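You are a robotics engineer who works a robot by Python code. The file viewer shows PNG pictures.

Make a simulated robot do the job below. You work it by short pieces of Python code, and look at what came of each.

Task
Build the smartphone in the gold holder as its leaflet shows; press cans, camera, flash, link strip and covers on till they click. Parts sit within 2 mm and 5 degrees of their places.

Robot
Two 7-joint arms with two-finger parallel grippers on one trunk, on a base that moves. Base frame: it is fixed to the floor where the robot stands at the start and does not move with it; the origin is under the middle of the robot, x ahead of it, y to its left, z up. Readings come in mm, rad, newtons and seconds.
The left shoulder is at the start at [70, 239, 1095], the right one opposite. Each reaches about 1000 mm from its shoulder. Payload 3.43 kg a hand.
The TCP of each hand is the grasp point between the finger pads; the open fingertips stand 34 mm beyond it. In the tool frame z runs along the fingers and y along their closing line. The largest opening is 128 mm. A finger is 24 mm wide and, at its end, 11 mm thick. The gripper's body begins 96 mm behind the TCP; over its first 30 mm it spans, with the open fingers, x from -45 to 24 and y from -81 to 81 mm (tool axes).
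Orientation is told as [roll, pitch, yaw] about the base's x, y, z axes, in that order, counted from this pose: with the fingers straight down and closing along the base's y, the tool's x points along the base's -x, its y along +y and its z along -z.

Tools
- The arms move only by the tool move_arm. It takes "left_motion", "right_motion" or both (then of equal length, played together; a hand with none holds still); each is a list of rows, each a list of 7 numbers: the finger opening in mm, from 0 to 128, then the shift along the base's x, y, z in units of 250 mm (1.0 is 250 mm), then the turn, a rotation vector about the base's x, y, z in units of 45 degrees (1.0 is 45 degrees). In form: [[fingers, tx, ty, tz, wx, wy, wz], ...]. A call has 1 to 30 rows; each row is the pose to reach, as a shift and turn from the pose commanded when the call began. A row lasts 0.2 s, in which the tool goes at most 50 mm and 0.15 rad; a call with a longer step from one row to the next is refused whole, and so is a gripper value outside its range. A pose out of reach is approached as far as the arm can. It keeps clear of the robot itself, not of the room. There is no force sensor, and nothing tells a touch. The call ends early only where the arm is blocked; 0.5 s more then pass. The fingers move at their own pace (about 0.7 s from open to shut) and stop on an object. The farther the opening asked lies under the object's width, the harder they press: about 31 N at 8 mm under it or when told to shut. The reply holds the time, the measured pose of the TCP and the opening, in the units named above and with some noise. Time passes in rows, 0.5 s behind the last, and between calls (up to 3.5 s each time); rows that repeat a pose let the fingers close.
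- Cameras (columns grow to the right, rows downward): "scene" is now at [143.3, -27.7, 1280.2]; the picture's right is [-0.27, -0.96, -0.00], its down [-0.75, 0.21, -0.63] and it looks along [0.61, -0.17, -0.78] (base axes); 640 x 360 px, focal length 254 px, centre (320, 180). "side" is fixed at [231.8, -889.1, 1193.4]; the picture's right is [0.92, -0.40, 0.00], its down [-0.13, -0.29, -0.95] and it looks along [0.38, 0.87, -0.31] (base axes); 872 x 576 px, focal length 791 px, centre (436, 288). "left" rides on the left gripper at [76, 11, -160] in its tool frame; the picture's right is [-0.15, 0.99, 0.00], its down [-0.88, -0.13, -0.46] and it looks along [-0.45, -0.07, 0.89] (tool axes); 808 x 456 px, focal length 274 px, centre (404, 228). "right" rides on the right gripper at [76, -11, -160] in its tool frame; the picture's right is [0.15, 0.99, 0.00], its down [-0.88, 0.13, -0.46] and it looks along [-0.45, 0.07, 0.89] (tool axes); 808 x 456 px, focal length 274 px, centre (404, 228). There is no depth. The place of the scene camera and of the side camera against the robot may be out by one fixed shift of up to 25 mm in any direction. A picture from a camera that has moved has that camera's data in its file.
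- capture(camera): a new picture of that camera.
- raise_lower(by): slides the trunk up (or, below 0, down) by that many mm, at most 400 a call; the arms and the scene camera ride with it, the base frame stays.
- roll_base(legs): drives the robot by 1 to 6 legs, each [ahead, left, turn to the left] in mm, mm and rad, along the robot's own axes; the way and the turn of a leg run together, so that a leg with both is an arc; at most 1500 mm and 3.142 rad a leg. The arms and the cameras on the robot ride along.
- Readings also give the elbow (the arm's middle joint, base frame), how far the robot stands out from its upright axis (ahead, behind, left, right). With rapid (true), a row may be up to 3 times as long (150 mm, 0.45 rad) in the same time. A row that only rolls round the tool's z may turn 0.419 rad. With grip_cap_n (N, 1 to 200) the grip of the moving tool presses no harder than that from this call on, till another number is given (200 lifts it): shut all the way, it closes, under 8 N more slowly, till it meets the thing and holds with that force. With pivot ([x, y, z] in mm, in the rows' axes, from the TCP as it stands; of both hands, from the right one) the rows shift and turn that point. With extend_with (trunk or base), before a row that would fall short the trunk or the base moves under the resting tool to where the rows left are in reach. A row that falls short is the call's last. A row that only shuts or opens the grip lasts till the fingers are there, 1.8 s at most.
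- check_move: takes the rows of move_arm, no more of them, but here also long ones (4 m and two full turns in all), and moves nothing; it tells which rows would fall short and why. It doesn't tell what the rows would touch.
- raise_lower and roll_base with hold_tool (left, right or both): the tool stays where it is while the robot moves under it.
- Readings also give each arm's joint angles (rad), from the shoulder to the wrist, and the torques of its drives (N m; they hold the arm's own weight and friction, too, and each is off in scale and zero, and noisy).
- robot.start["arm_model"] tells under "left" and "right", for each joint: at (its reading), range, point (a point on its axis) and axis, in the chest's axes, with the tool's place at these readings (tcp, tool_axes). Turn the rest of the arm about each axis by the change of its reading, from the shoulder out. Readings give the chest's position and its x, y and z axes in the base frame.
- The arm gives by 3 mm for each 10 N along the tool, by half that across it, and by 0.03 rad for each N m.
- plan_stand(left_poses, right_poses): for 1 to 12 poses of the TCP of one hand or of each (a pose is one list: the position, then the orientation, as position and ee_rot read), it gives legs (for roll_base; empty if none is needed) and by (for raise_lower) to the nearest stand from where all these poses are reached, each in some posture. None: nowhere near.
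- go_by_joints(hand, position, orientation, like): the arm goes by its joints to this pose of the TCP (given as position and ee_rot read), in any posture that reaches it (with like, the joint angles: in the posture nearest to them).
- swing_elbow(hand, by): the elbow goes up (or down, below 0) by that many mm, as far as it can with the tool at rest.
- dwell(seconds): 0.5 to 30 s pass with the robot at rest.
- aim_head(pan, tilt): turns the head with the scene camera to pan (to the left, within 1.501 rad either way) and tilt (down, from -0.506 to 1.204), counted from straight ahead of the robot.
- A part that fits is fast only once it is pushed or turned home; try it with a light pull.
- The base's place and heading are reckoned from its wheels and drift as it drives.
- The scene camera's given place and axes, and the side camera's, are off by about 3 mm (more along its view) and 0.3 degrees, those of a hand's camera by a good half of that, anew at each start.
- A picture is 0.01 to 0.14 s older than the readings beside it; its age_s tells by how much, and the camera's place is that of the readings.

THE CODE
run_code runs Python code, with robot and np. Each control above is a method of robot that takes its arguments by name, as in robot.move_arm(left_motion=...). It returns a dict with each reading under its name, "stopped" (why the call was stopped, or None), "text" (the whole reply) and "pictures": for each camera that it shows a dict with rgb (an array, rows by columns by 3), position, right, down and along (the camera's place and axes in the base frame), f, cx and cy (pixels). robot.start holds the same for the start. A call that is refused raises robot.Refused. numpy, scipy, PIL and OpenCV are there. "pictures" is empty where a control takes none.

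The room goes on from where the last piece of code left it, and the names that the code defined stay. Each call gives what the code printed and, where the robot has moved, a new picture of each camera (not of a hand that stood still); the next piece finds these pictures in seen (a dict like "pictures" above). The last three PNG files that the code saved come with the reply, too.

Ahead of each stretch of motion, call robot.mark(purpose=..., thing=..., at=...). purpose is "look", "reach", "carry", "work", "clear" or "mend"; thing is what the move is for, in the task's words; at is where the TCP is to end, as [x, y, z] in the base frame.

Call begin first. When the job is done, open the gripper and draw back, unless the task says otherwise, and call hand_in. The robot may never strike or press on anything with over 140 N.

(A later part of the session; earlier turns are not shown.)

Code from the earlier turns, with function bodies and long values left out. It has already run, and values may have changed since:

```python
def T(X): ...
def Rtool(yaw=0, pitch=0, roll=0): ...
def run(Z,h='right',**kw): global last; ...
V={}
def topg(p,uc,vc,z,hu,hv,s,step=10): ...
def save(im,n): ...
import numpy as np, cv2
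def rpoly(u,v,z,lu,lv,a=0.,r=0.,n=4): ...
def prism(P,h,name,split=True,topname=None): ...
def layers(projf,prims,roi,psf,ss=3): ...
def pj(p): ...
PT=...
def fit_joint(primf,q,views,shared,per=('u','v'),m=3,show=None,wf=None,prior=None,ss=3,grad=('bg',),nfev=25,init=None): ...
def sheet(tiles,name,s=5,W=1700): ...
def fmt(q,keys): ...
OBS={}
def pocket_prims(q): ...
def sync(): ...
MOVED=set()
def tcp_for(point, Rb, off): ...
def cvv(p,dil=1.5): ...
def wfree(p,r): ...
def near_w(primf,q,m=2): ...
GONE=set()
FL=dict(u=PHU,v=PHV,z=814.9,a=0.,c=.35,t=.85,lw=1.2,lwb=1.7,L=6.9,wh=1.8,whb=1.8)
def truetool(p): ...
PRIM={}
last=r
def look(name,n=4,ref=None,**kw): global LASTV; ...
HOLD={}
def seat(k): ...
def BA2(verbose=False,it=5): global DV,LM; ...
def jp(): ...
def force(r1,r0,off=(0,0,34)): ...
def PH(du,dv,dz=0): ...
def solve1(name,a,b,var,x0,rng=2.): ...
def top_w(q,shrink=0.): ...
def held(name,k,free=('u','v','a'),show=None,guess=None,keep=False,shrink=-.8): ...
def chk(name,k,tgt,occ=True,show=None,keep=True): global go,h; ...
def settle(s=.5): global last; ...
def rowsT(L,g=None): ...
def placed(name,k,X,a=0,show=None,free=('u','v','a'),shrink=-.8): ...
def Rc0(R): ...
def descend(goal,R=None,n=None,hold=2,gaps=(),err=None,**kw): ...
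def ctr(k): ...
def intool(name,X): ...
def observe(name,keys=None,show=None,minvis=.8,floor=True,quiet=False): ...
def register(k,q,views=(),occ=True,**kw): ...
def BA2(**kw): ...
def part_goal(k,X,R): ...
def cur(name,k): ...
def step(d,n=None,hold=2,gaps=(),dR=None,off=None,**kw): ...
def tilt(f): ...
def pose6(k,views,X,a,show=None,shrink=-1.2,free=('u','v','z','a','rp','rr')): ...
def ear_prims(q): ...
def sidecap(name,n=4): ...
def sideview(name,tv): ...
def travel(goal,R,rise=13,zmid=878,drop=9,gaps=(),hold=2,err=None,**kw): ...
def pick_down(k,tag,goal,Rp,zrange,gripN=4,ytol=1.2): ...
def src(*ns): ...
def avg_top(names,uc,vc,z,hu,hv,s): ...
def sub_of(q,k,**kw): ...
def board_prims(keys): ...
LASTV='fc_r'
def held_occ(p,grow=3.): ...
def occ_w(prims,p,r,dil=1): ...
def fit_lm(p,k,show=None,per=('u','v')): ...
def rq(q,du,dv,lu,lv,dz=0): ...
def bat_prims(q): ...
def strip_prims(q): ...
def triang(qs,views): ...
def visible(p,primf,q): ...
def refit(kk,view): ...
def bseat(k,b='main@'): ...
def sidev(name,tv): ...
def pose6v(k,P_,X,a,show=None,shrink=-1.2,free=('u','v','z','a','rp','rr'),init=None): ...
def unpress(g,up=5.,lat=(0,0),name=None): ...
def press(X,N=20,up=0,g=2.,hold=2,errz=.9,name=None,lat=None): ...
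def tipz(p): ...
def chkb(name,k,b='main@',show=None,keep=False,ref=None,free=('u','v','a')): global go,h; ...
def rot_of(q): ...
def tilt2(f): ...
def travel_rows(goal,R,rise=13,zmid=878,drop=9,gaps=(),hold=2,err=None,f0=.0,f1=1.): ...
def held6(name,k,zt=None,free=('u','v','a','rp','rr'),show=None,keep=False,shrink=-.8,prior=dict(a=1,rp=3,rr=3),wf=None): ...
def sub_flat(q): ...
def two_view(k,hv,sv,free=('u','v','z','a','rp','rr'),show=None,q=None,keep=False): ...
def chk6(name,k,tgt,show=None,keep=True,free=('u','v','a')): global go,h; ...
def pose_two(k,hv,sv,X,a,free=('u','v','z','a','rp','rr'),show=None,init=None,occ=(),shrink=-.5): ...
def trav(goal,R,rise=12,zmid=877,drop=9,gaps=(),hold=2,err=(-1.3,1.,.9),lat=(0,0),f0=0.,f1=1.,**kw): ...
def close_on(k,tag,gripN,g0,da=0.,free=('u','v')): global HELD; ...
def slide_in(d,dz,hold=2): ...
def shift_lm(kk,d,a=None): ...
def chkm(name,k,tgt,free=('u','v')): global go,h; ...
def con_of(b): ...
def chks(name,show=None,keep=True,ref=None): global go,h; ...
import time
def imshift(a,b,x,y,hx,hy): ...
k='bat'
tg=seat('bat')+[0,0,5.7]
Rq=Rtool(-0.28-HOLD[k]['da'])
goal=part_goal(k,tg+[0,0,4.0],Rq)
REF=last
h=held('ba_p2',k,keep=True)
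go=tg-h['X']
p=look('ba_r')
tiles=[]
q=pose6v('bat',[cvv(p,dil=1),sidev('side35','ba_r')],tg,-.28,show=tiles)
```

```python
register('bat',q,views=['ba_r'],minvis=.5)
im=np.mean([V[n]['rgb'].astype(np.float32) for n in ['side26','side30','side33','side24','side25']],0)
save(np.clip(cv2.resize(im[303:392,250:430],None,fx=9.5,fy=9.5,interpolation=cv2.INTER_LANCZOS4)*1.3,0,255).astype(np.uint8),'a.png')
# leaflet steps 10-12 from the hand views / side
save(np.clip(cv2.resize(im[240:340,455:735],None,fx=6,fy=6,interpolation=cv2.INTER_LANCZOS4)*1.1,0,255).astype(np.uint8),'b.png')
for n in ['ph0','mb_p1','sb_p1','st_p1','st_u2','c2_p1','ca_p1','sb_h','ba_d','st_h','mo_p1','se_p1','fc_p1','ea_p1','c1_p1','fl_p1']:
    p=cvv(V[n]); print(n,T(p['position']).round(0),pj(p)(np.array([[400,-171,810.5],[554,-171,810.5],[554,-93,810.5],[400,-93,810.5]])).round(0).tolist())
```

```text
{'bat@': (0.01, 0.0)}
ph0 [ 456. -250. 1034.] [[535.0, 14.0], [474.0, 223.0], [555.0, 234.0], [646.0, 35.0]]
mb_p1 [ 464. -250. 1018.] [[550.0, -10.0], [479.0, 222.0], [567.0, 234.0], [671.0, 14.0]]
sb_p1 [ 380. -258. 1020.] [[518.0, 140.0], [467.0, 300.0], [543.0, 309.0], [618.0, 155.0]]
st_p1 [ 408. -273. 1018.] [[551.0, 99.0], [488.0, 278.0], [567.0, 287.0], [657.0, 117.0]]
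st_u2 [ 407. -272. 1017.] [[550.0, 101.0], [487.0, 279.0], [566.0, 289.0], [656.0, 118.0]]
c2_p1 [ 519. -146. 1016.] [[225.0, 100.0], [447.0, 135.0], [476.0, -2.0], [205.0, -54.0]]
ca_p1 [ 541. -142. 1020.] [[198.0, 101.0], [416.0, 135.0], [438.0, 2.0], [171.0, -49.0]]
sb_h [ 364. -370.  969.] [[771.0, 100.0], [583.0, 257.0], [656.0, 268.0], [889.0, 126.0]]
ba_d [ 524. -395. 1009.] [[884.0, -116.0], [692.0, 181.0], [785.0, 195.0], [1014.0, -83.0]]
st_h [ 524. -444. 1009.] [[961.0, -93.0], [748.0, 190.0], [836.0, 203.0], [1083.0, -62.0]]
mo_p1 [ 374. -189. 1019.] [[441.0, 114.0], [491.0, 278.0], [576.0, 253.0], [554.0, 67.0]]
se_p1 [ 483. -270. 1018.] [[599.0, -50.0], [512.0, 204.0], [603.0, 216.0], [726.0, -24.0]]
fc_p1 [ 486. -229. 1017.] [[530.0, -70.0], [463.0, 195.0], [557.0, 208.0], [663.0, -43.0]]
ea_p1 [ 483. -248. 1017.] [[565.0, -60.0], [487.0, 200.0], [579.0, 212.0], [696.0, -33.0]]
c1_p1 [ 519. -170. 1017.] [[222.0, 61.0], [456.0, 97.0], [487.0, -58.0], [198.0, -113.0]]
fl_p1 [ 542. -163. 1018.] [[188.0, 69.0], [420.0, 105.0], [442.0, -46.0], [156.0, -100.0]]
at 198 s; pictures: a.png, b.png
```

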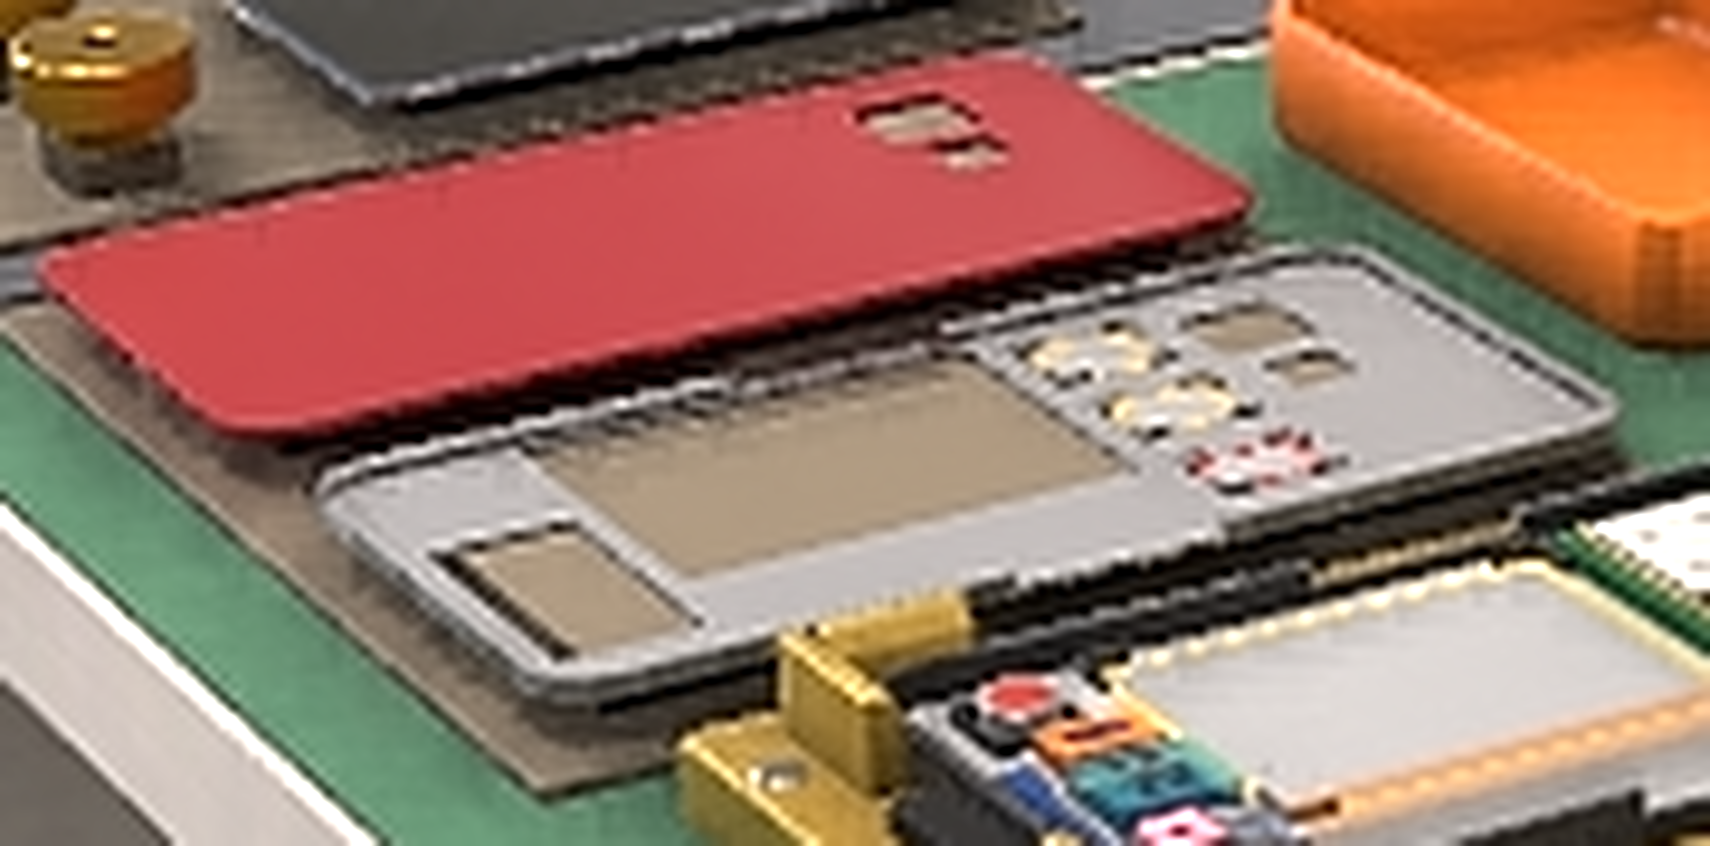

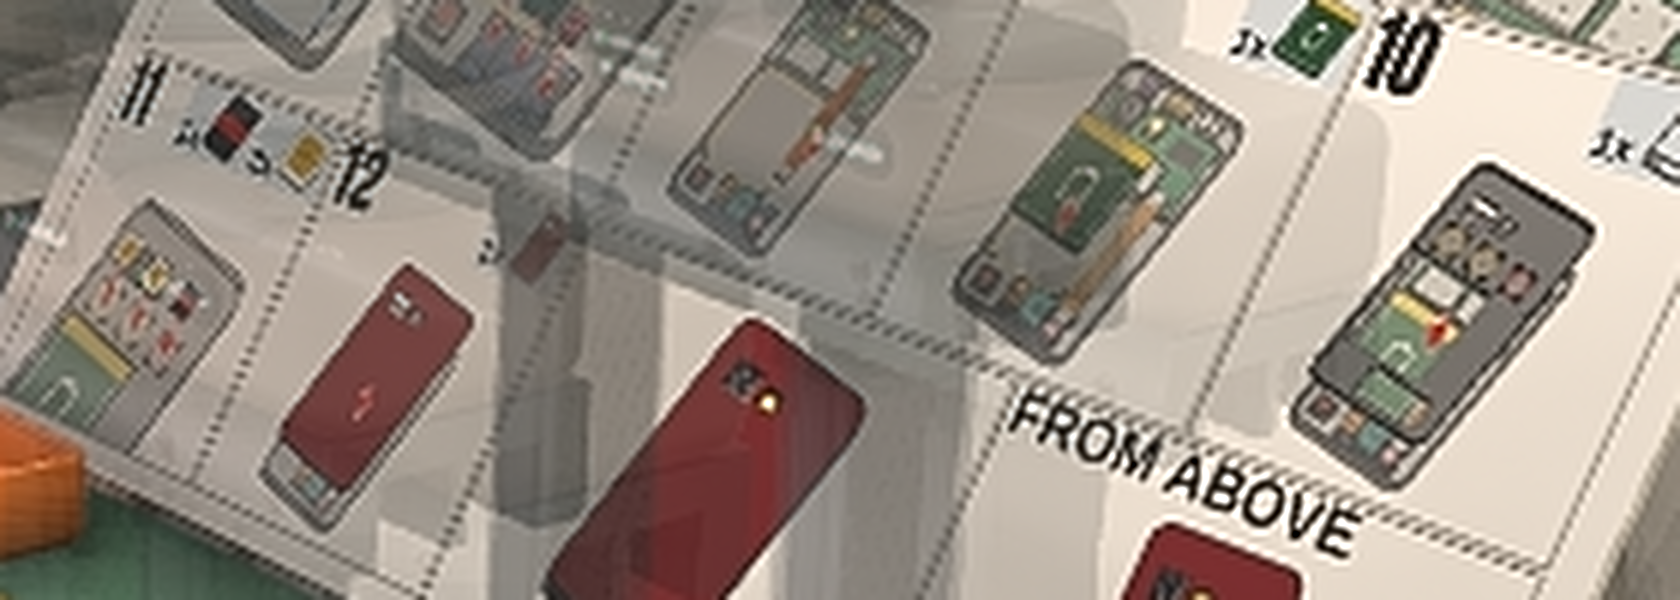

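```python
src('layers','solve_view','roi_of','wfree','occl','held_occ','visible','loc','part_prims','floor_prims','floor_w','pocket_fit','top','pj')
print(PT['m_sd'],PT['m_sim1'],PT['m_sim2'],PRIM.keys())
print(prism(rpoly(0,0,1,2,2),1,'x')); print(rpoly(0,0,0,10,6,0,2,3))
```

```text
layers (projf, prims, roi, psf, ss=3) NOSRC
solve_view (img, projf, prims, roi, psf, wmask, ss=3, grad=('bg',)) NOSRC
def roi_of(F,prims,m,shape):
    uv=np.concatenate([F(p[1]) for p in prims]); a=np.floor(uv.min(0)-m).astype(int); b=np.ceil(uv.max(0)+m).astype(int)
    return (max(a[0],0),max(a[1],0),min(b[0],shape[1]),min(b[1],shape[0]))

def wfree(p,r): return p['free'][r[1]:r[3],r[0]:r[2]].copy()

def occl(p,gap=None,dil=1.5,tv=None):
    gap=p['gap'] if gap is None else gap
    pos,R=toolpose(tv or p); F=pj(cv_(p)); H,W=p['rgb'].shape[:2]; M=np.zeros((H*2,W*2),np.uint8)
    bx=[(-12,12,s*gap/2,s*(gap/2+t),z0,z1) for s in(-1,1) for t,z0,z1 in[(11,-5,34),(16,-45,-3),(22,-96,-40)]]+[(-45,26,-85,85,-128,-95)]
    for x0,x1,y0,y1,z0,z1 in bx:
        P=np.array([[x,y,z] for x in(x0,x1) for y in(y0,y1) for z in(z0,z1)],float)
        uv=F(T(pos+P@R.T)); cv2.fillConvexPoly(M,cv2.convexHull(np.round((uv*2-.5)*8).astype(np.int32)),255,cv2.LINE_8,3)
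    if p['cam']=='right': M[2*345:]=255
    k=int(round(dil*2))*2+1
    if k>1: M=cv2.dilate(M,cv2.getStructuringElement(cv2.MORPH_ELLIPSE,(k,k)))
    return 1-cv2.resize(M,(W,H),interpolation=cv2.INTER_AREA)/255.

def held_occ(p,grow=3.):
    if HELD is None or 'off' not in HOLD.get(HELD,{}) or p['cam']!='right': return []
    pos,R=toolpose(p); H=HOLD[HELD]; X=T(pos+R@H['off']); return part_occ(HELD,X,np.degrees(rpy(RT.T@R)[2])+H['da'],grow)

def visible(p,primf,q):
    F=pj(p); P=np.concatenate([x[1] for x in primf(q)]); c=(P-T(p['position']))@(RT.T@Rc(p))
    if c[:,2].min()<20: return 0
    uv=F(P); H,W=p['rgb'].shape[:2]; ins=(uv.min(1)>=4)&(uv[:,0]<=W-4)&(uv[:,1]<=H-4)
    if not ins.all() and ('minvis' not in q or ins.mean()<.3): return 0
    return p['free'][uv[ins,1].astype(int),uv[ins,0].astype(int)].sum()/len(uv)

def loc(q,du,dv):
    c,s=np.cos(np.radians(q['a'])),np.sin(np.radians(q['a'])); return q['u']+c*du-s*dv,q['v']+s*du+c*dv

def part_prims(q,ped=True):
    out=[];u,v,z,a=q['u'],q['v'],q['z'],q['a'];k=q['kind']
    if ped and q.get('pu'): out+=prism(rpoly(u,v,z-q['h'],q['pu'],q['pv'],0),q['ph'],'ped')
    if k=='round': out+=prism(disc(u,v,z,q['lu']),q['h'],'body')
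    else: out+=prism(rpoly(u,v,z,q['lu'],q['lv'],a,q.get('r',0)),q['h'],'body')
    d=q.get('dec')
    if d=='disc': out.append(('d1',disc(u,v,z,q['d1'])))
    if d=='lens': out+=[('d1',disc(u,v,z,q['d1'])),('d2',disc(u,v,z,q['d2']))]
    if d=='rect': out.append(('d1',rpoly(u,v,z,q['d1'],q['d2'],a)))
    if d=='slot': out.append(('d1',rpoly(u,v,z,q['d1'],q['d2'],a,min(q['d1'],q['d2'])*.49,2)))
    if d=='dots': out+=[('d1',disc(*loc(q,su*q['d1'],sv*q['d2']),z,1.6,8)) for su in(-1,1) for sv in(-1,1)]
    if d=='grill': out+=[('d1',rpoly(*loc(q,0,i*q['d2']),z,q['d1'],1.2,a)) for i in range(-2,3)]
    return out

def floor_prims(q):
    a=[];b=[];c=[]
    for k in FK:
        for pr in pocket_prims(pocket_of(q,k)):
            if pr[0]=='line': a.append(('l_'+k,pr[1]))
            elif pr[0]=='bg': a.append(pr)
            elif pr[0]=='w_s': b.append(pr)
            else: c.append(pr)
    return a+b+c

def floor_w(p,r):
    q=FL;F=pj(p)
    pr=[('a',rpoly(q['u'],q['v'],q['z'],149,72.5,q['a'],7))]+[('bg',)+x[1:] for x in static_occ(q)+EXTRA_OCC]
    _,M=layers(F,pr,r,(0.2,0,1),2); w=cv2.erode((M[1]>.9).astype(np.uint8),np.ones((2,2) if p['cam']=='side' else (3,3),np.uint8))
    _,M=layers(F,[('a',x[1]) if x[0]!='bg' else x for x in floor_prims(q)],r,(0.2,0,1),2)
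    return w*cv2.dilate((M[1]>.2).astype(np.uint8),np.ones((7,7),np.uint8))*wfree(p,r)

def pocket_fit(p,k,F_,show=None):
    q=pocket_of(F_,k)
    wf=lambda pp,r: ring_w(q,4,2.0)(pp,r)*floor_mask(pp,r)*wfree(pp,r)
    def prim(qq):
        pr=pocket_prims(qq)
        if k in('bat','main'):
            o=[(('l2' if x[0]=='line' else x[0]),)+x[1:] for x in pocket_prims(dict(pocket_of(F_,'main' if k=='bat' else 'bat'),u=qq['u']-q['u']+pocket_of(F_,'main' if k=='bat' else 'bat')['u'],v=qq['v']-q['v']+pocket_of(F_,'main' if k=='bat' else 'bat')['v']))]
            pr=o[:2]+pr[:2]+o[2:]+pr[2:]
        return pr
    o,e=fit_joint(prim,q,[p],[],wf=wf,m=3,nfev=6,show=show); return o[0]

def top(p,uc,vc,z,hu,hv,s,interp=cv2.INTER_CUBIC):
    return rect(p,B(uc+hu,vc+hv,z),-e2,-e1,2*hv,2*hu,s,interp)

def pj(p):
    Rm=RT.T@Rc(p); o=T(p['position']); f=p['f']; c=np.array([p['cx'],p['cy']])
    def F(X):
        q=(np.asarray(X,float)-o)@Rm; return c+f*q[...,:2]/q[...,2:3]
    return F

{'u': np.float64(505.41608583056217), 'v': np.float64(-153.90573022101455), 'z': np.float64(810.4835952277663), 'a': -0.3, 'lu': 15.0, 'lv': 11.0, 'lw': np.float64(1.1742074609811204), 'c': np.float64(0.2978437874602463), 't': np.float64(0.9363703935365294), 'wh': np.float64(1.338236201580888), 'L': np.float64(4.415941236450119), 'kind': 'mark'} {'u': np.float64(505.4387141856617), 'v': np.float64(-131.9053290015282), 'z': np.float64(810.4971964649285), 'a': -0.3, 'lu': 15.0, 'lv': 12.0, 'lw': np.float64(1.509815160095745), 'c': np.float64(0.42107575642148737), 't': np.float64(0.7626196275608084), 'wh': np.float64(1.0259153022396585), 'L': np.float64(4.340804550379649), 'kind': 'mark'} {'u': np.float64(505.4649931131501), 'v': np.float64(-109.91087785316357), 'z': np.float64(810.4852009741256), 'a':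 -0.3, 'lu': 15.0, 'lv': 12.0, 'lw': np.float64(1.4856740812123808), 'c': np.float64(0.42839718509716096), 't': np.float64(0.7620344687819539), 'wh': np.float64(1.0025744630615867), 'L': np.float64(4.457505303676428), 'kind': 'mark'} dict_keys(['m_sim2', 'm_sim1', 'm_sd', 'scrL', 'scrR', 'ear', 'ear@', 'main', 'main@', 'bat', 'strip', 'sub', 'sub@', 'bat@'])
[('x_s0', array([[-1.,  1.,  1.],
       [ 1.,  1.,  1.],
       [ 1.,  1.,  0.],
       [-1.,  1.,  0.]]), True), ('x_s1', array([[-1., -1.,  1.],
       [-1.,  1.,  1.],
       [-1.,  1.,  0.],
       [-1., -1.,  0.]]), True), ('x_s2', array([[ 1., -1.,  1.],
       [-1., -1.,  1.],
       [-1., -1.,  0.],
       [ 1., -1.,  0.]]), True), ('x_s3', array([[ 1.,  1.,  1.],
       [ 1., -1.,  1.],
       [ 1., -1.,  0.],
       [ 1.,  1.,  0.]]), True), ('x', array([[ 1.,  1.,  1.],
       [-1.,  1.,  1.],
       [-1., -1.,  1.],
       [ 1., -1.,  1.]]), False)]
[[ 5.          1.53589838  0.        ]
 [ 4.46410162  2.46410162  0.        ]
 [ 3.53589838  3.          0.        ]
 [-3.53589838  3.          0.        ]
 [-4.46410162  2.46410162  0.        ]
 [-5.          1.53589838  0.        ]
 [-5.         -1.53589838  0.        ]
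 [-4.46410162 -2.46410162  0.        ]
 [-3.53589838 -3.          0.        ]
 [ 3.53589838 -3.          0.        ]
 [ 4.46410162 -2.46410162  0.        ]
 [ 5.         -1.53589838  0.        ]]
at 198 s; pictures: none, as the robot has not moved
```

```python
def rr_(u,v,z,lu,lv,r,n=5):
    P=[]
    for su,sv,a0_ in[(1,1,0),(-1,1,90),(-1,-1,180),(1,-1,270)]:
        for t in np.radians(a0_+np.linspace(0,90,n)): P.append([u+su*(lu/2-r)+r*np.cos(t),v+sv*(lv/2-r)+r*np.sin(t),z])
    return np.array(P)
def clip_u(P,a,b):
    for s,c in((1,a),(-1,b)):
        O=[]
        for i in range(len(P)):
            p0,p1=P[i],P[(i+1)%len(P)]; d0,d1=s*(p0[0]-c),s*(p1[0]-c)
            if d0>=0: O.append(p0)
            if d0*d1<0: O.append(p0+(p1-p0)*d0/(d0-d1))
        P=np.array(O)
    return P
def clip_v(P,a,b): return clip_u(P[:,[1,0,2]],a,b)[:,[1,0,2]]
def plate_polys(O,wins):
    us=sorted(set([-1e3,1e3]+[w[0]+s*w[2]/2 for w in wins for s in(-1,1)])); out=[]
    for a,b in zip(us[:-1],us[1:]):
        if b-a<1e-6: continue
        S=clip_u(O,a-.02,b+.02); m=(a+b)/2; cuts=sorted([(w[1]-w[3]/2,w[1]+w[3]/2) for w in wins if abs(m-w[0])<w[2]/2]); lo=-1e3
        for c0,c1 in cuts+[(1e3,1e3)]: out.append(clip_v(S,lo,c0)); lo=c1
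    return [o for o in out if len(o)>2]
def sides(P,h,name,closed=True):
    out=[]
    for i in range(len(P) if closed else len(P)-1):
        a,b=P[i],P[(i+1)%len(P)]; d=b-a; n=np.array([d[1],-d[0]])
        if np.linalg.norm(n)<1e-6: continue
        j=int(np.round(np.arctan2(n[1],n[0])/(np.pi/2)))%4
        out.append((name+'%d'%j,np.array([b,a,a-[0,0,h],b-[0,0,h]]),True))
    return out
def mid_local(q):
    O=rr_(0,0,0,q['lu'],q['lv'],q['r']); wins=[(q[w+'_u'],q[w+'_v'],q[w+'_lu'],q[w+'_lv']) for w in('wb','ws','wc','wf')]; out=[]
    if q.get('pu'): out+=prism(rpoly(q['pdu'],q['pdv'],-q['h'],q['pu'],q['pv']),7,'ped')
    out+=sides(O,q['h'],'s')
    for w in wins: out+=sides(rpoly(w[0],w[1],0,w[2],w[3])[::-1],q['h'],'s')
    out+=[('body',P) for P in plate_polys(O,wins)]
    W=[]
    for nm,dv_,lv_ in(('y',22,12.),('y',0,12.),('r',-22,11.)):
        for pr in pocket_prims(dict(u=q['ku'],v=q['kv']+dv_,z=0.,a=0.,lu=15.,lv=lv_,lw=q['lw'],c=q['c'],t=q['t'],wh=q['wh'],L=q['L'])):
            if pr[0]=='line': out.append((nm,pr[1]))
            elif pr[0]=='bg': out.append(('in',pr[1]))
            else: W.append((('body' if pr[0]=='w' else pr[0]),)+pr[1:])
    out+=[w for w in W if w[0]!='body']+[w for w in W if w[0]=='body']
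    I=rr_(0,0,q['rh'],q['lu']-2*q['rt'],q['lv']-2*q['rt'],q['r']-q['rt']); O2=O+[0,0,q['rh']]; tops=[]; n=len(O)//4
    for s,idx in((1,list(range(3*n,4*n))+list(range(n))),(-1,list(range(n,3*n)))):
        o=O2[idx];i_=I[idx]; e=lambda p:np.array([s*q['nl'],p[1],p[2]])
        o=np.array([e(o[0]),*o,e(o[-1])]); i_=np.array([e(i_[0]),*i_,e(i_[-1])])
        out+=sides(np.r_[o,i_[::-1]],q['rh'],'s'); tops+=[('rim',np.array([o[j],o[j+1],i_[j+1],i_[j]])) for j in range(len(o)-1)]
    return out+tops
def wrap(fl):
    def g(q):
        c=np.array([q['u'],q['v'],q['z']]); R=rot_of(q); return [(x[0],x[1]@R.T+c)+tuple(x[2:]) for x in fl(q)]
    return g
mid_prims=wrap(mid_local)
MC=dict(kind='box',u=476.7,v=-131.8,z=810.49,a=-.3,rp=0.,rr=0.,lu=154.,lv=78.,r=9.,h=1.,wb_u=-16.,wb_v=10.,wb_lu=64.,wb_lv=50.,ws_u=-61.3,ws_v=-9.,ws_lu=19.5,ws_lv=38.8,wc_u=51.,wc_v=20.,wc_lu=15.,wc_lv=15.,wf_u=51.,wf_v=3.,wf_lu=10.,wf_lv=10.,
        ku=28.8,kv=0.,lw=1.45,c=.42,t=.78,wh=1.05,L=4.4,rh=1.5,rt=2.,nl=15.5,pu=136.,pv=58.,pdu=0.,pdv=0.)
vs=['ph0','st_u2','c2_p1','mo_p1','sb_p1']; P_=[cvv(V[n]) for n in vs]
tiles=[]; t0=time.time()
o,e=fit_joint(mid_prims,MC,P_,['u','v','a'],per=(),wf=near_w(mid_prims,dict(MC,pu=0),2),grad=('bg','body','ped'),m=3,nfev=6,show=tiles,ss=2)
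print(time.time()-t0,e,fmt(o[0],['u','v','a'])); MC=o[0]
sheet(tiles[:3],'a.png',s=3)
```

```text
29.960721015930176 10.362167332946514 u=476.47 v=-131.89 a=-0.01
at 198 s; pictures: none, as the robot has not moved
```

```python
print([t.shape for t in tiles])
sheet([np.hstack([t[:len(t)//2],t[len(t)//2:]]) for t in tiles[1:3]],'a2.png',s=3,W=1700)
```

```text
[(450, 174, 3), (386, 171, 3), (274, 274, 3), (424, 138, 3), (350, 154, 3)]
at 198 s; pictures: a2.png
```

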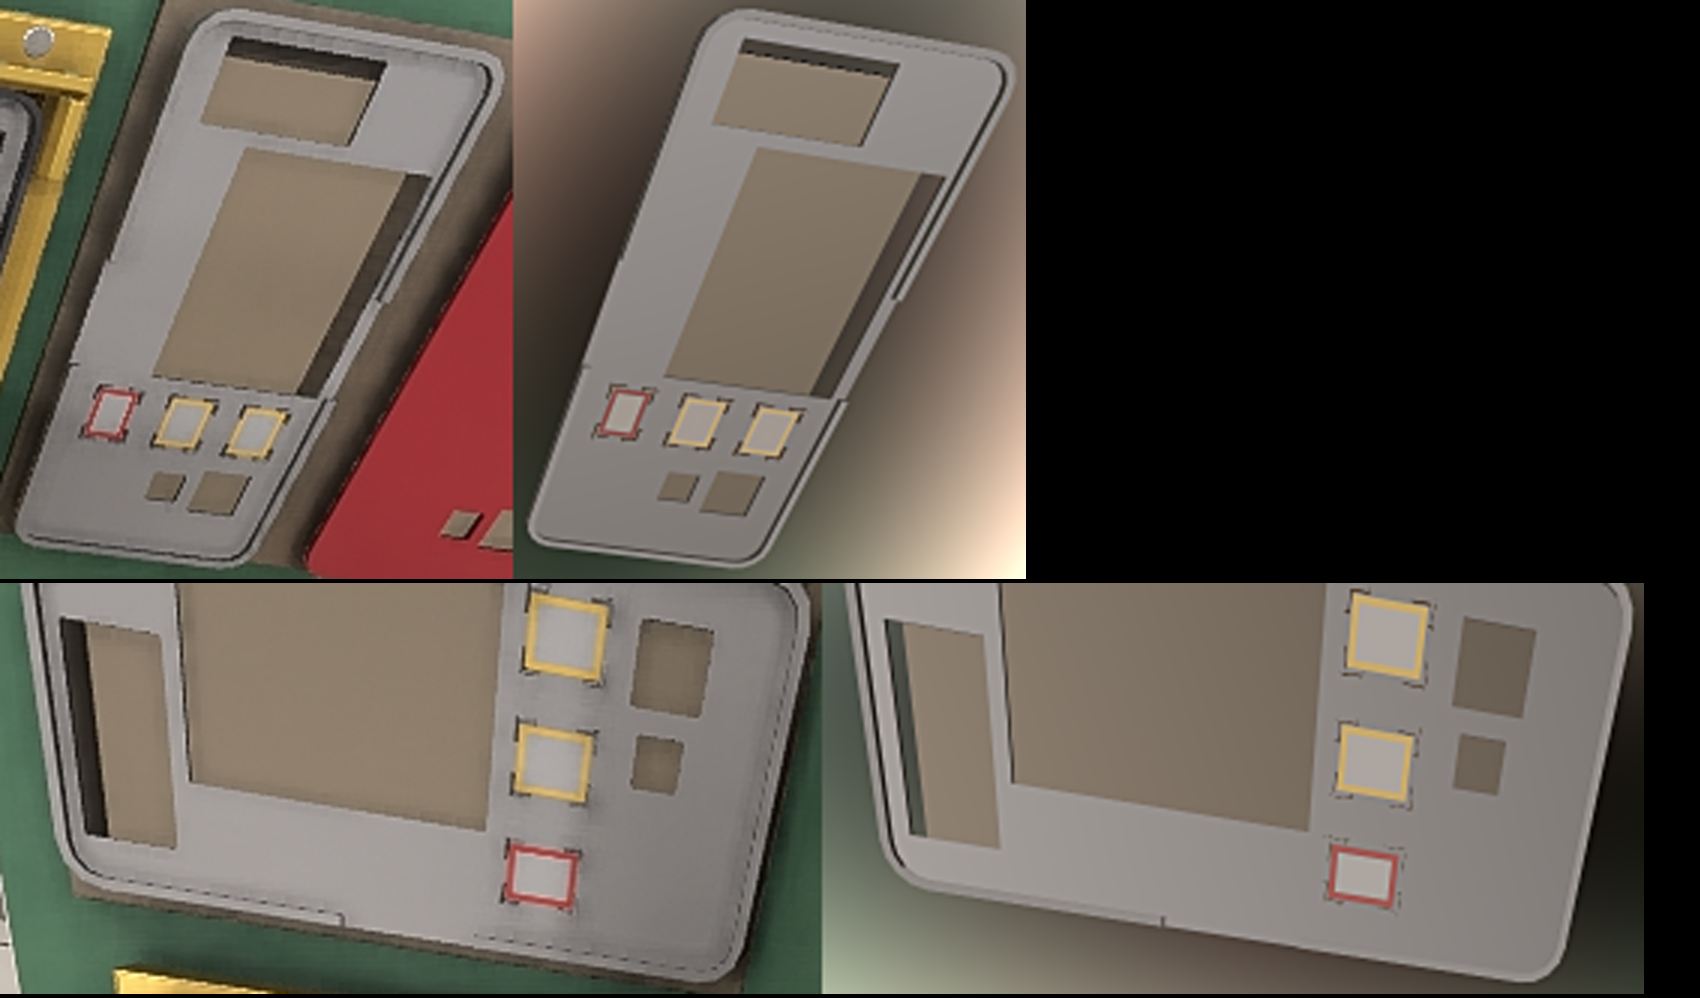

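```python
def fitg(f,q,P_,names,wf,grad=('bg','body','ped'),nfev=4,per=(),show=None):
    t0=time.time(); o,e=fit_joint(f,q,P_,names,per=per,wf=wf,grad=grad,m=3,nfev=nfev,show=show,ss=2,prior={n:2. for n in names})
    r=dict(o[0]); 
    for n in per: r[n]=q[n]
    print('%.0fs rms %.2f'%(time.time()-t0,e),fmt(r,names)); return r
P3=[cvv(V[n]) for n in ['st_u2','c2_p1','mo_p1']]
wf0=near_w(mid_prims,dict(MC,pu=0),1)
MC=fitg(mid_prims,MC,P3,['u','v','a','lu','lv','r','pu','pv','rh','rt'],wf0)
```

```text
28s rms 8.97 u=476.31 v=-131.84 a=-0.05 lu=154.30 lv=78.07 r=9.46 pu=135.43 pv=57.55 rh=1.77 rt=2.55
at 198 s; pictures: none, as the robot has not moved
```

```python
MC=fitg(mid_prims,MC,P3,['wb_u','wb_v','wb_lu','wb_lv','ws_u','ws_v','ws_lu','ws_lv','ku','kv','h'],wf0,nfev=3)
```

```text
32s rms 8.12 wb_u=-16.00 wb_v=10.05 wb_lu=64.02 wb_lv=49.88 ws_u=-61.53 ws_v=-9.01 ws_lu=20.05 ws_lv=38.89 ku=29.02 kv=0.04 h=1.11
at 198 s; pictures: none, as the robot has not moved
```

```python
tiles=[]
MC=fitg(mid_prims,MC,P3,['wc_u','wc_v','wc_lu','wc_lv','wf_u','wf_v','wf_lu','wf_lv','z','nl','a'],wf0,nfev=3,show=tiles)
sheet([np.hstack([t[:len(t)//2],t[len(t)//2:]]) for t in tiles[0:3]],'a3.png',s=3,W=1700)
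```

```text
43s rms 8.05 wc_u=51.04 wc_v=19.91 wc_lu=14.92 wc_lv=14.90 wf_u=51.04 wf_v=2.86 wf_lu=9.98 wf_lv=9.86 z=810.54 nl=15.20 a=-0.03
at 198 s; pictures: a3.png
```

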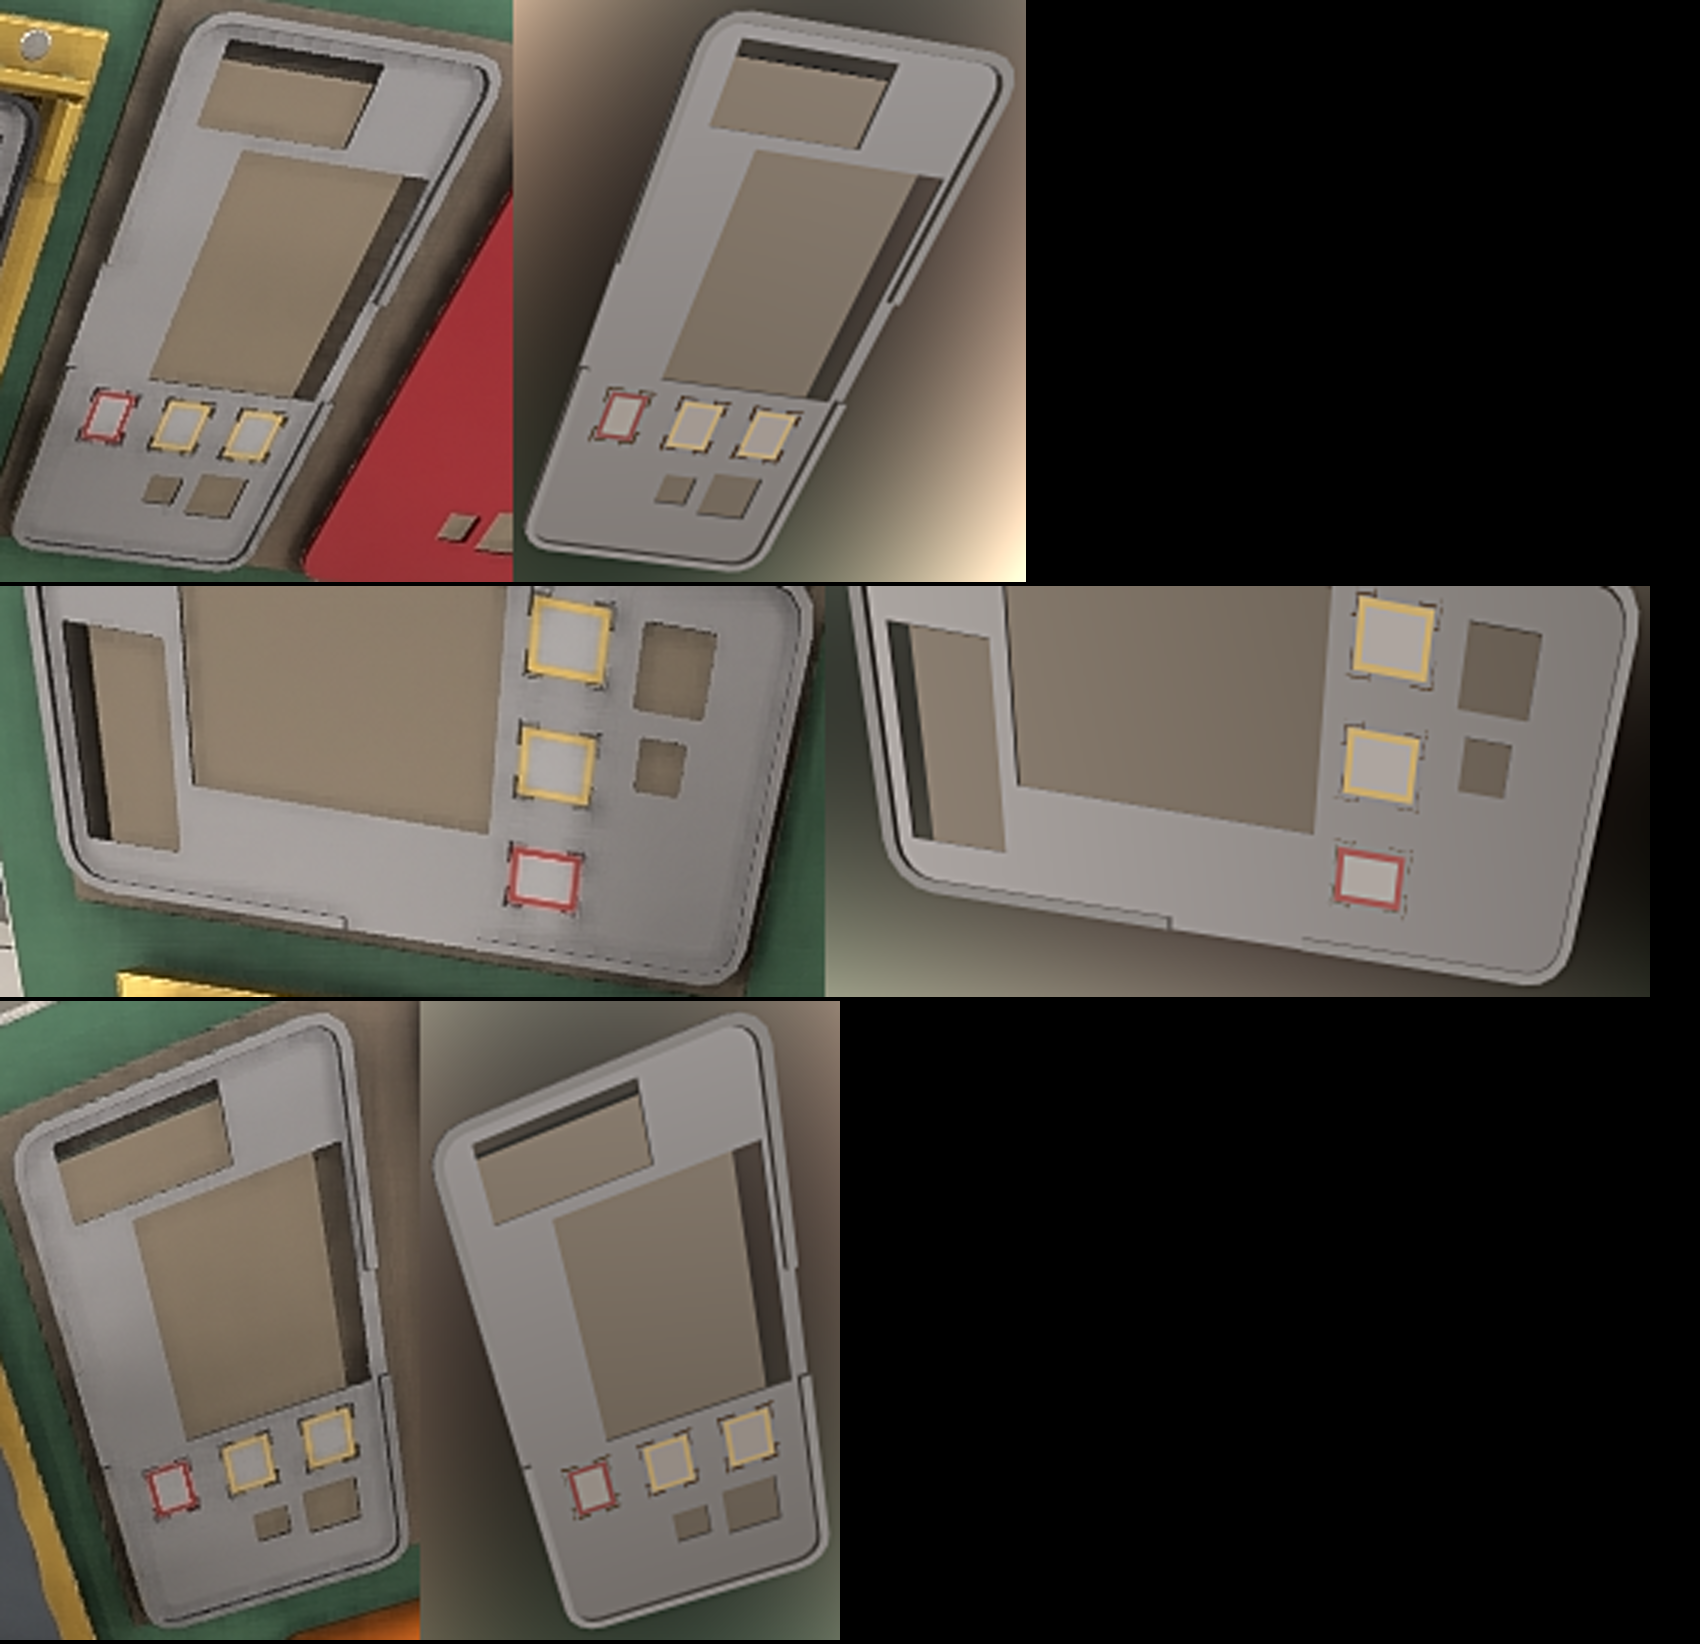

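```python
MC.update(lu=154.15,lv=78.03,wb_u=-16.,wb_v=10.,wc_u=51.,wf_u=51.,ku=29.,kv=0.02)
PT['mid']=dict(MC); PRIM['mid']=mid_prims
k='mid'; Rp=Rtool(-0.15); goal=tcp_for(ctr(k),Rp,[0,0,32.3])
robot.mark(purpose='reach',thing='grey mid cover',at=goal.tolist())
trav(goal,Rp,rise=7,zmid=871,drop=17,gaps=((1,83.5),),err=(-1.2,1.1,.8))
p=look('md_d',ref='ba_r'); print('in tool',intool('md_d',ctr(k)).round(2)); jp()
```

```text
rows 8
t 200.5 stop None | T [ 474.74 -132.19  843.6 ] err [-2.77  0.75  1.56] rot err [-0.31 -0.17  0.22] gap 83.5 base [0.6, 1.5, -0.003] chest [4.1, 0.4, 1094.1]
md_d tool [ 475.98 -130.61  843.75] tip z 809.75 ERR [-1.53  2.33  1.71] rot [-0.14 -0.17  0.18] reading-pic [-1.24 -1.58 -0.15]
loc n 9 rms 0.05 md_d true tool [ 475.27 -131.82  843.39] tip [ 475.36 -131.88  809.39] ERR [-2.25  1.12  1.35] rot [-0.19 -0.16  0.09] dv [-0.87 -0.89 -0.08  0.02 -0.07  0.05]
in tool [-0.96  0.05 32.85]
[1.777, 0.393, -1.861, 2.056, -1.503, 1.3, -1.686] [24.11, 0.23, 8.93, -0.86, 0.04, -0.25, -0.04] [472.2, -374.4, 1168.8]
at 201 s; pictures: scene, right, side
```

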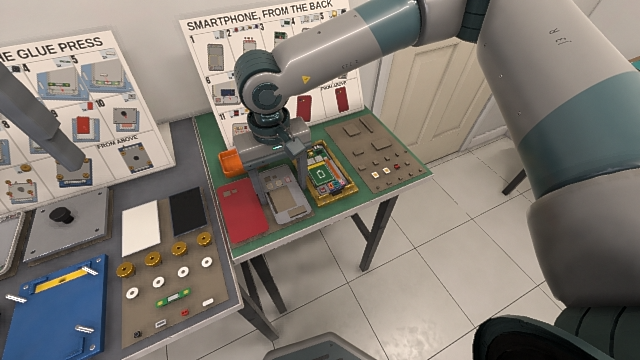

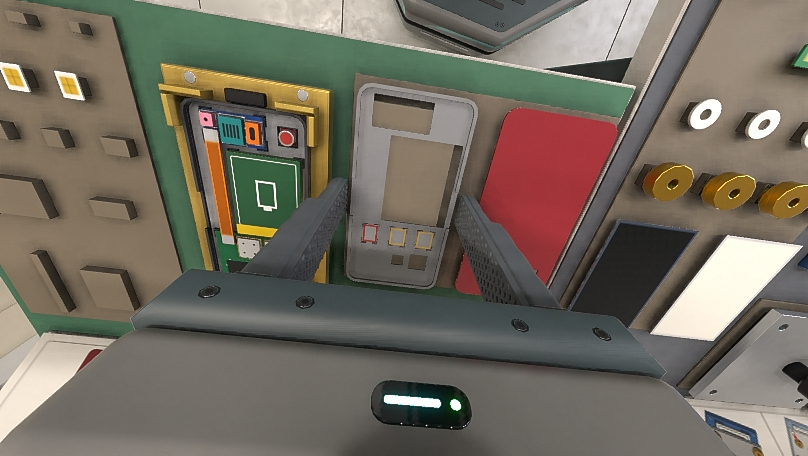

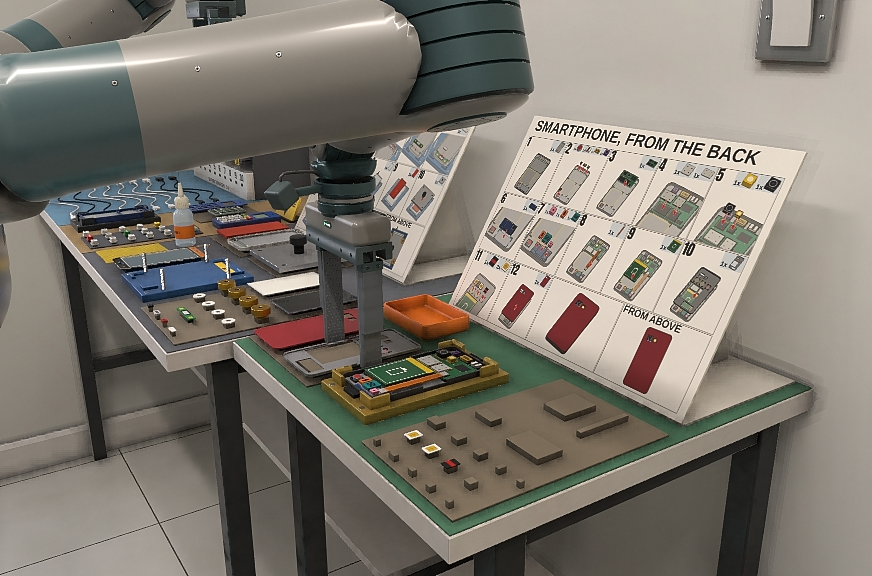

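```python
sidecap('side36')
Pn=[cvv(V['ba_r'],dil=1),cvv(V['md_d'],dil=1),sidev('side36','md_d')]
for kk in ['motor@','mic@','usb@','spk@']:
    pose6v(kk,Pn,LM[kk],PT[kk]['a'])
Pf=[cvv(V['ba_r'],dil=1),cvv(V['ba_g'],dil=1),sidev('side36','md_d')]
for kk in ['can1@','can2@','flash@','cam@','fcam@','ear@','sensor@']:
    pose6v(kk,Pf,LM[kk],PT[kk]['a'])
for kk in ['motor@','mic@','usb@','spk@','can1@','can2@','flash@','cam@','fcam@','ear@','sensor@','main@','sub@','bat@']:
    d=LM[kk]-[FL['u'],FL['v'],FL['z']]; a=np.radians(-FL['a']); print(kk,np.round([d[0]*np.cos(a)-d[1]*np.sin(a),d[0]*np.sin(a)+d[1]*np.cos(a),d[2]],2))
save(np.hstack([topg(cvv(V[n]),500,-239,818,85,48,7,10) for n in ['ba_r','md_d']]).astype(np.uint8),'a4.png')
```

```text
motor@ off [0.   0.09 0.15] yaw 0.0 pitch -3.1 roll -0.6 rms 9.64
mic@ off [-0.    0.04  0.05] yaw 0.4 pitch -0.2 roll 0.0 rms 7.69
usb@ off [ 0.07 -0.01  0.03] yaw -0.1 pitch -0.8 roll 0.1 rms 9.77
spk@ off [-0.04 -0.    0.08] yaw 0.4 pitch -0.6 roll 0.2 rms 7.84
can1@ off [ 0.02 -0.04  0.04] yaw 0.1 pitch 0.1 roll 1.8 rms 6.85
can2@ off [ 0.01 -0.13  0.04] yaw 0.1 pitch -0.2 roll 0.9 rms 5.63
flash@ off [-0.05  0.18 -0.19] yaw -1.6 pitch 0.1 roll -0.5 rms 7.24
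cam@ off [-0.01  0.02 -0.01] yaw 0.7 pitch 0.3 roll -0.0 rms 7.30
fcam@ off [ 0.09  0.15 -0.23] yaw 1.0 pitch -0.1 roll -1.1 rms 5.38
ear@ off [-0.   -0.08  0.09] yaw 0.5 pitch -0.6 roll 2.0 rms 9.78
sensor@ off [ 0.01  0.05 -0.17] yaw -0.1 pitch -0.3 roll 1.6 rms 6.47
motor@ [-61.07  24.69   4.32]
mic@ [-65.79 -22.85   7.55]
usb@ [-61.32   4.76   7.55]
spk@ [-60.91  -8.34   7.55]
can1@ [28.32 -7.45  5.07]
can2@ [28.28 17.11  5.08]
flash@ [50.99  2.93  8.08]
cam@ [50.84 20.03  9.03]
fcam@ [68.68 20.29  4.51]
ear@ [68.74 -0.19  4.6 ]
sensor@ [ 68.69 -20.2    4.56]
main@ [38.91 -0.03  3.06]
sub@ [-61.18  -9.08   3.  ]
bat@ [-16.18   9.63   5.71]
at 201 s; pictures: a4.png
```

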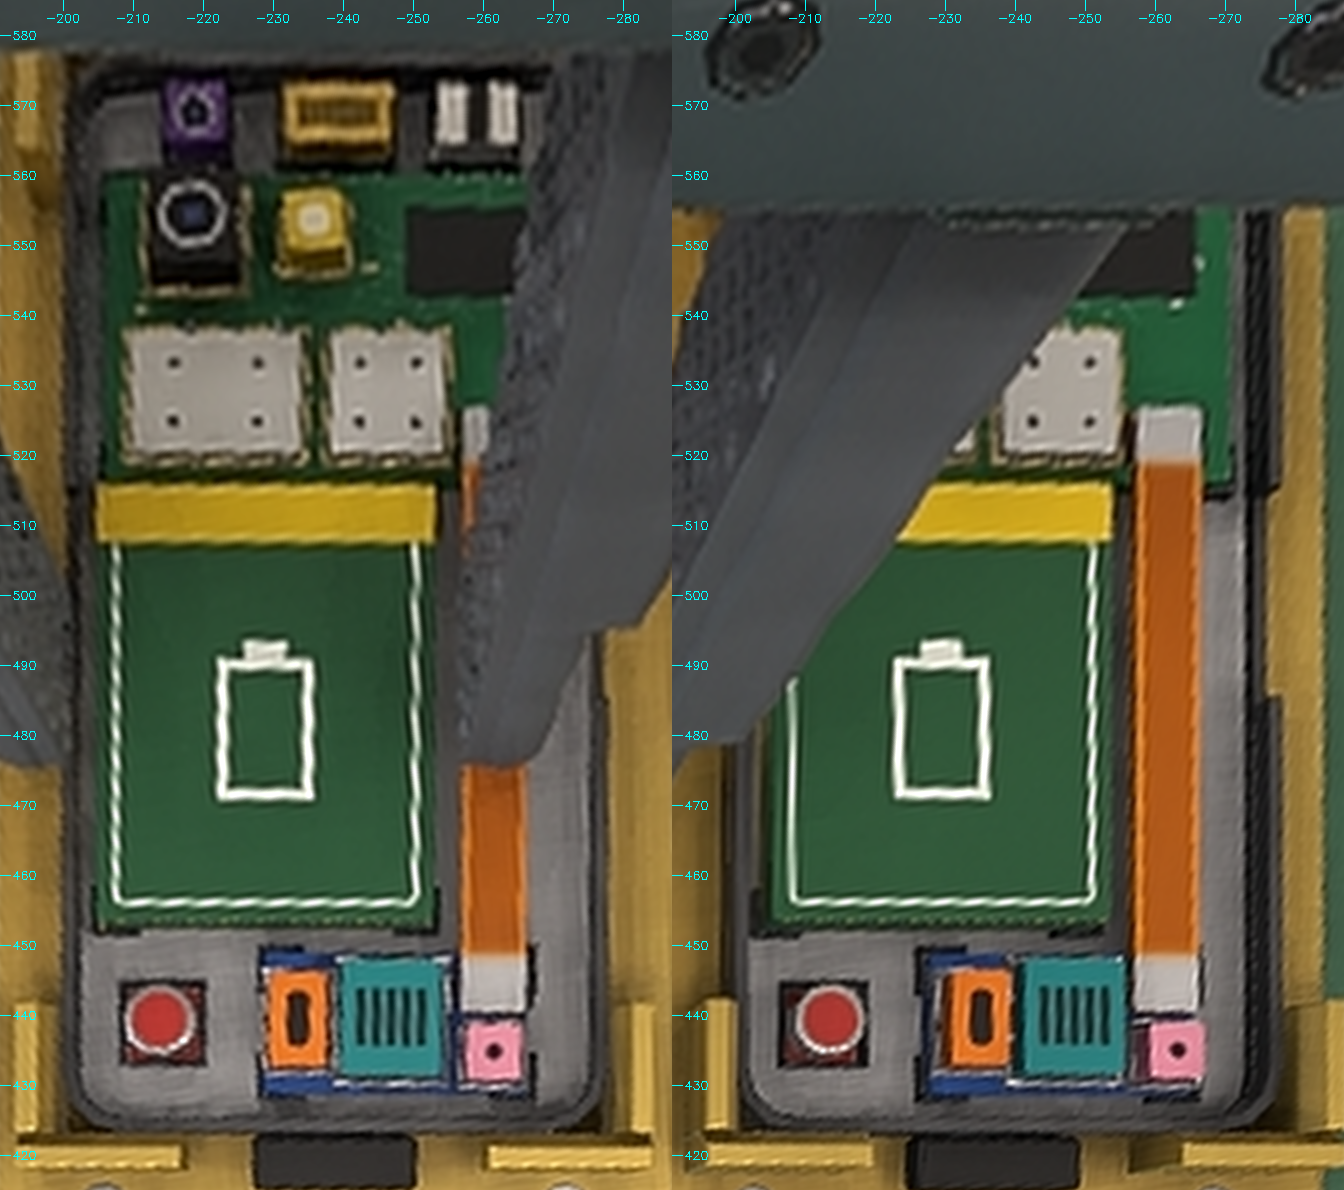

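```python
k='mid'; tiles=[]
Z=rowsT([[.7,0,-.6]]*2); Z[1,0]=0; run(Z,grip_cap_n=8); jp()
for kk in ['m_sd','m_sim1','m_sim2','mid']: MOVED.add(kk)
p=look('md_g'); g=intool('md_g',ctr(k)); print('in tool',g.round(2))
for kk in ['scrL','scrR']: print(kk,PT.get(kk),kk in LM,kk in OBS)
def inner_w(f,q,sh=1.):
    def wf(p,r):
        pr=f(dict(q,pu=0)); _,M=layers(pj(p),[('a',x[1]) for x in pr if not x[2:] or not x[2]],r,(0.3,0,1),2); m=(M[1]>.3).astype(np.uint8)
        return cv2.dilate(m,np.ones((3,3),np.uint8))*wfree(p,r)
    return wf
def cover_fit(k,views,q,free=('u','v','z','a','rp','rr'),show=None,grad=('bg','body','ped'),nfev=5,occ=(),wf=None):
    f=PRIM[k]; w0=wf or near_w(f,dict(q,pu=0),1)
    o,e=fit_joint(f,q,views,list(free),per=(),wf=lambda pp,r:w0(pp,r)*occ_w(list(occ),pp,r,0),grad=grad,m=3,nfev=nfev,show=show,ss=3,prior=dict(u=1,v=1,z=1,a=1,rp=1,rr=1)); q=o[0]
    print(k,fmt(q,['u','v','z','a','rp','rr']),'rms %.2f'%e); return q
qd=cover_fit(k,[cvv(V['md_d'],dil=1)],PT[k],free=('u','v','a'))
qg=cover_fit(k,[cvv(V['md_g'],dil=1)],PT[k],show=tiles)
sheet([np.hstack([t[:len(t)//2],t[len(t)//2:]]) for t in tiles],'a5.png',s=4,W=1700)
```

```text
t 201.5 stop None | T [ 475.56 -131.01  842.2 ] err [-2.66  1.92  0.76] rot err [-0.31  0.    0.1 ] gap 77.4 base [0.6, 1.5, -0.003] chest [4.1, 0.4, 1094.1]
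[1.775, 0.389, -1.861, 2.049, -1.501, 1.302, -1.689] [25.1, 0.04, 8.6, -0.98, 0.15, -0.15, 0.04] [472.8, -371.5, 1168.1]
md_g tool [ 477.03 -130.13  842.11] tip z 808.11 ERR [-1.18  2.81  0.67] rot [-0.27 -0.01  0.08] reading-pic [-1.47 -0.88  0.09]
loc n 6 rms 0.05 md_g true tool [ 476.43 -131.6   842.31] tip [ 476.42 -131.75  808.31] ERR [-1.79  1.34  0.87] rot [-0.34  0.02  0.07] dv [-1.18 -0.53 -0.54  0.03 -0.06 -0.02]
in tool [ 0.11 -0.09 31.77]
scrL None False False
scrR None False False
mid u=476.40 v=-131.84 z=810.54 a=-0.04 rp=0.00 rr=0.00 rms 9.15
mid u=476.41 v=-131.68 z=810.44 a=-0.11 rp=0.01 rr=0.22 rms 9.33
at 201 s; pictures: scene, right, side, a5.png
```

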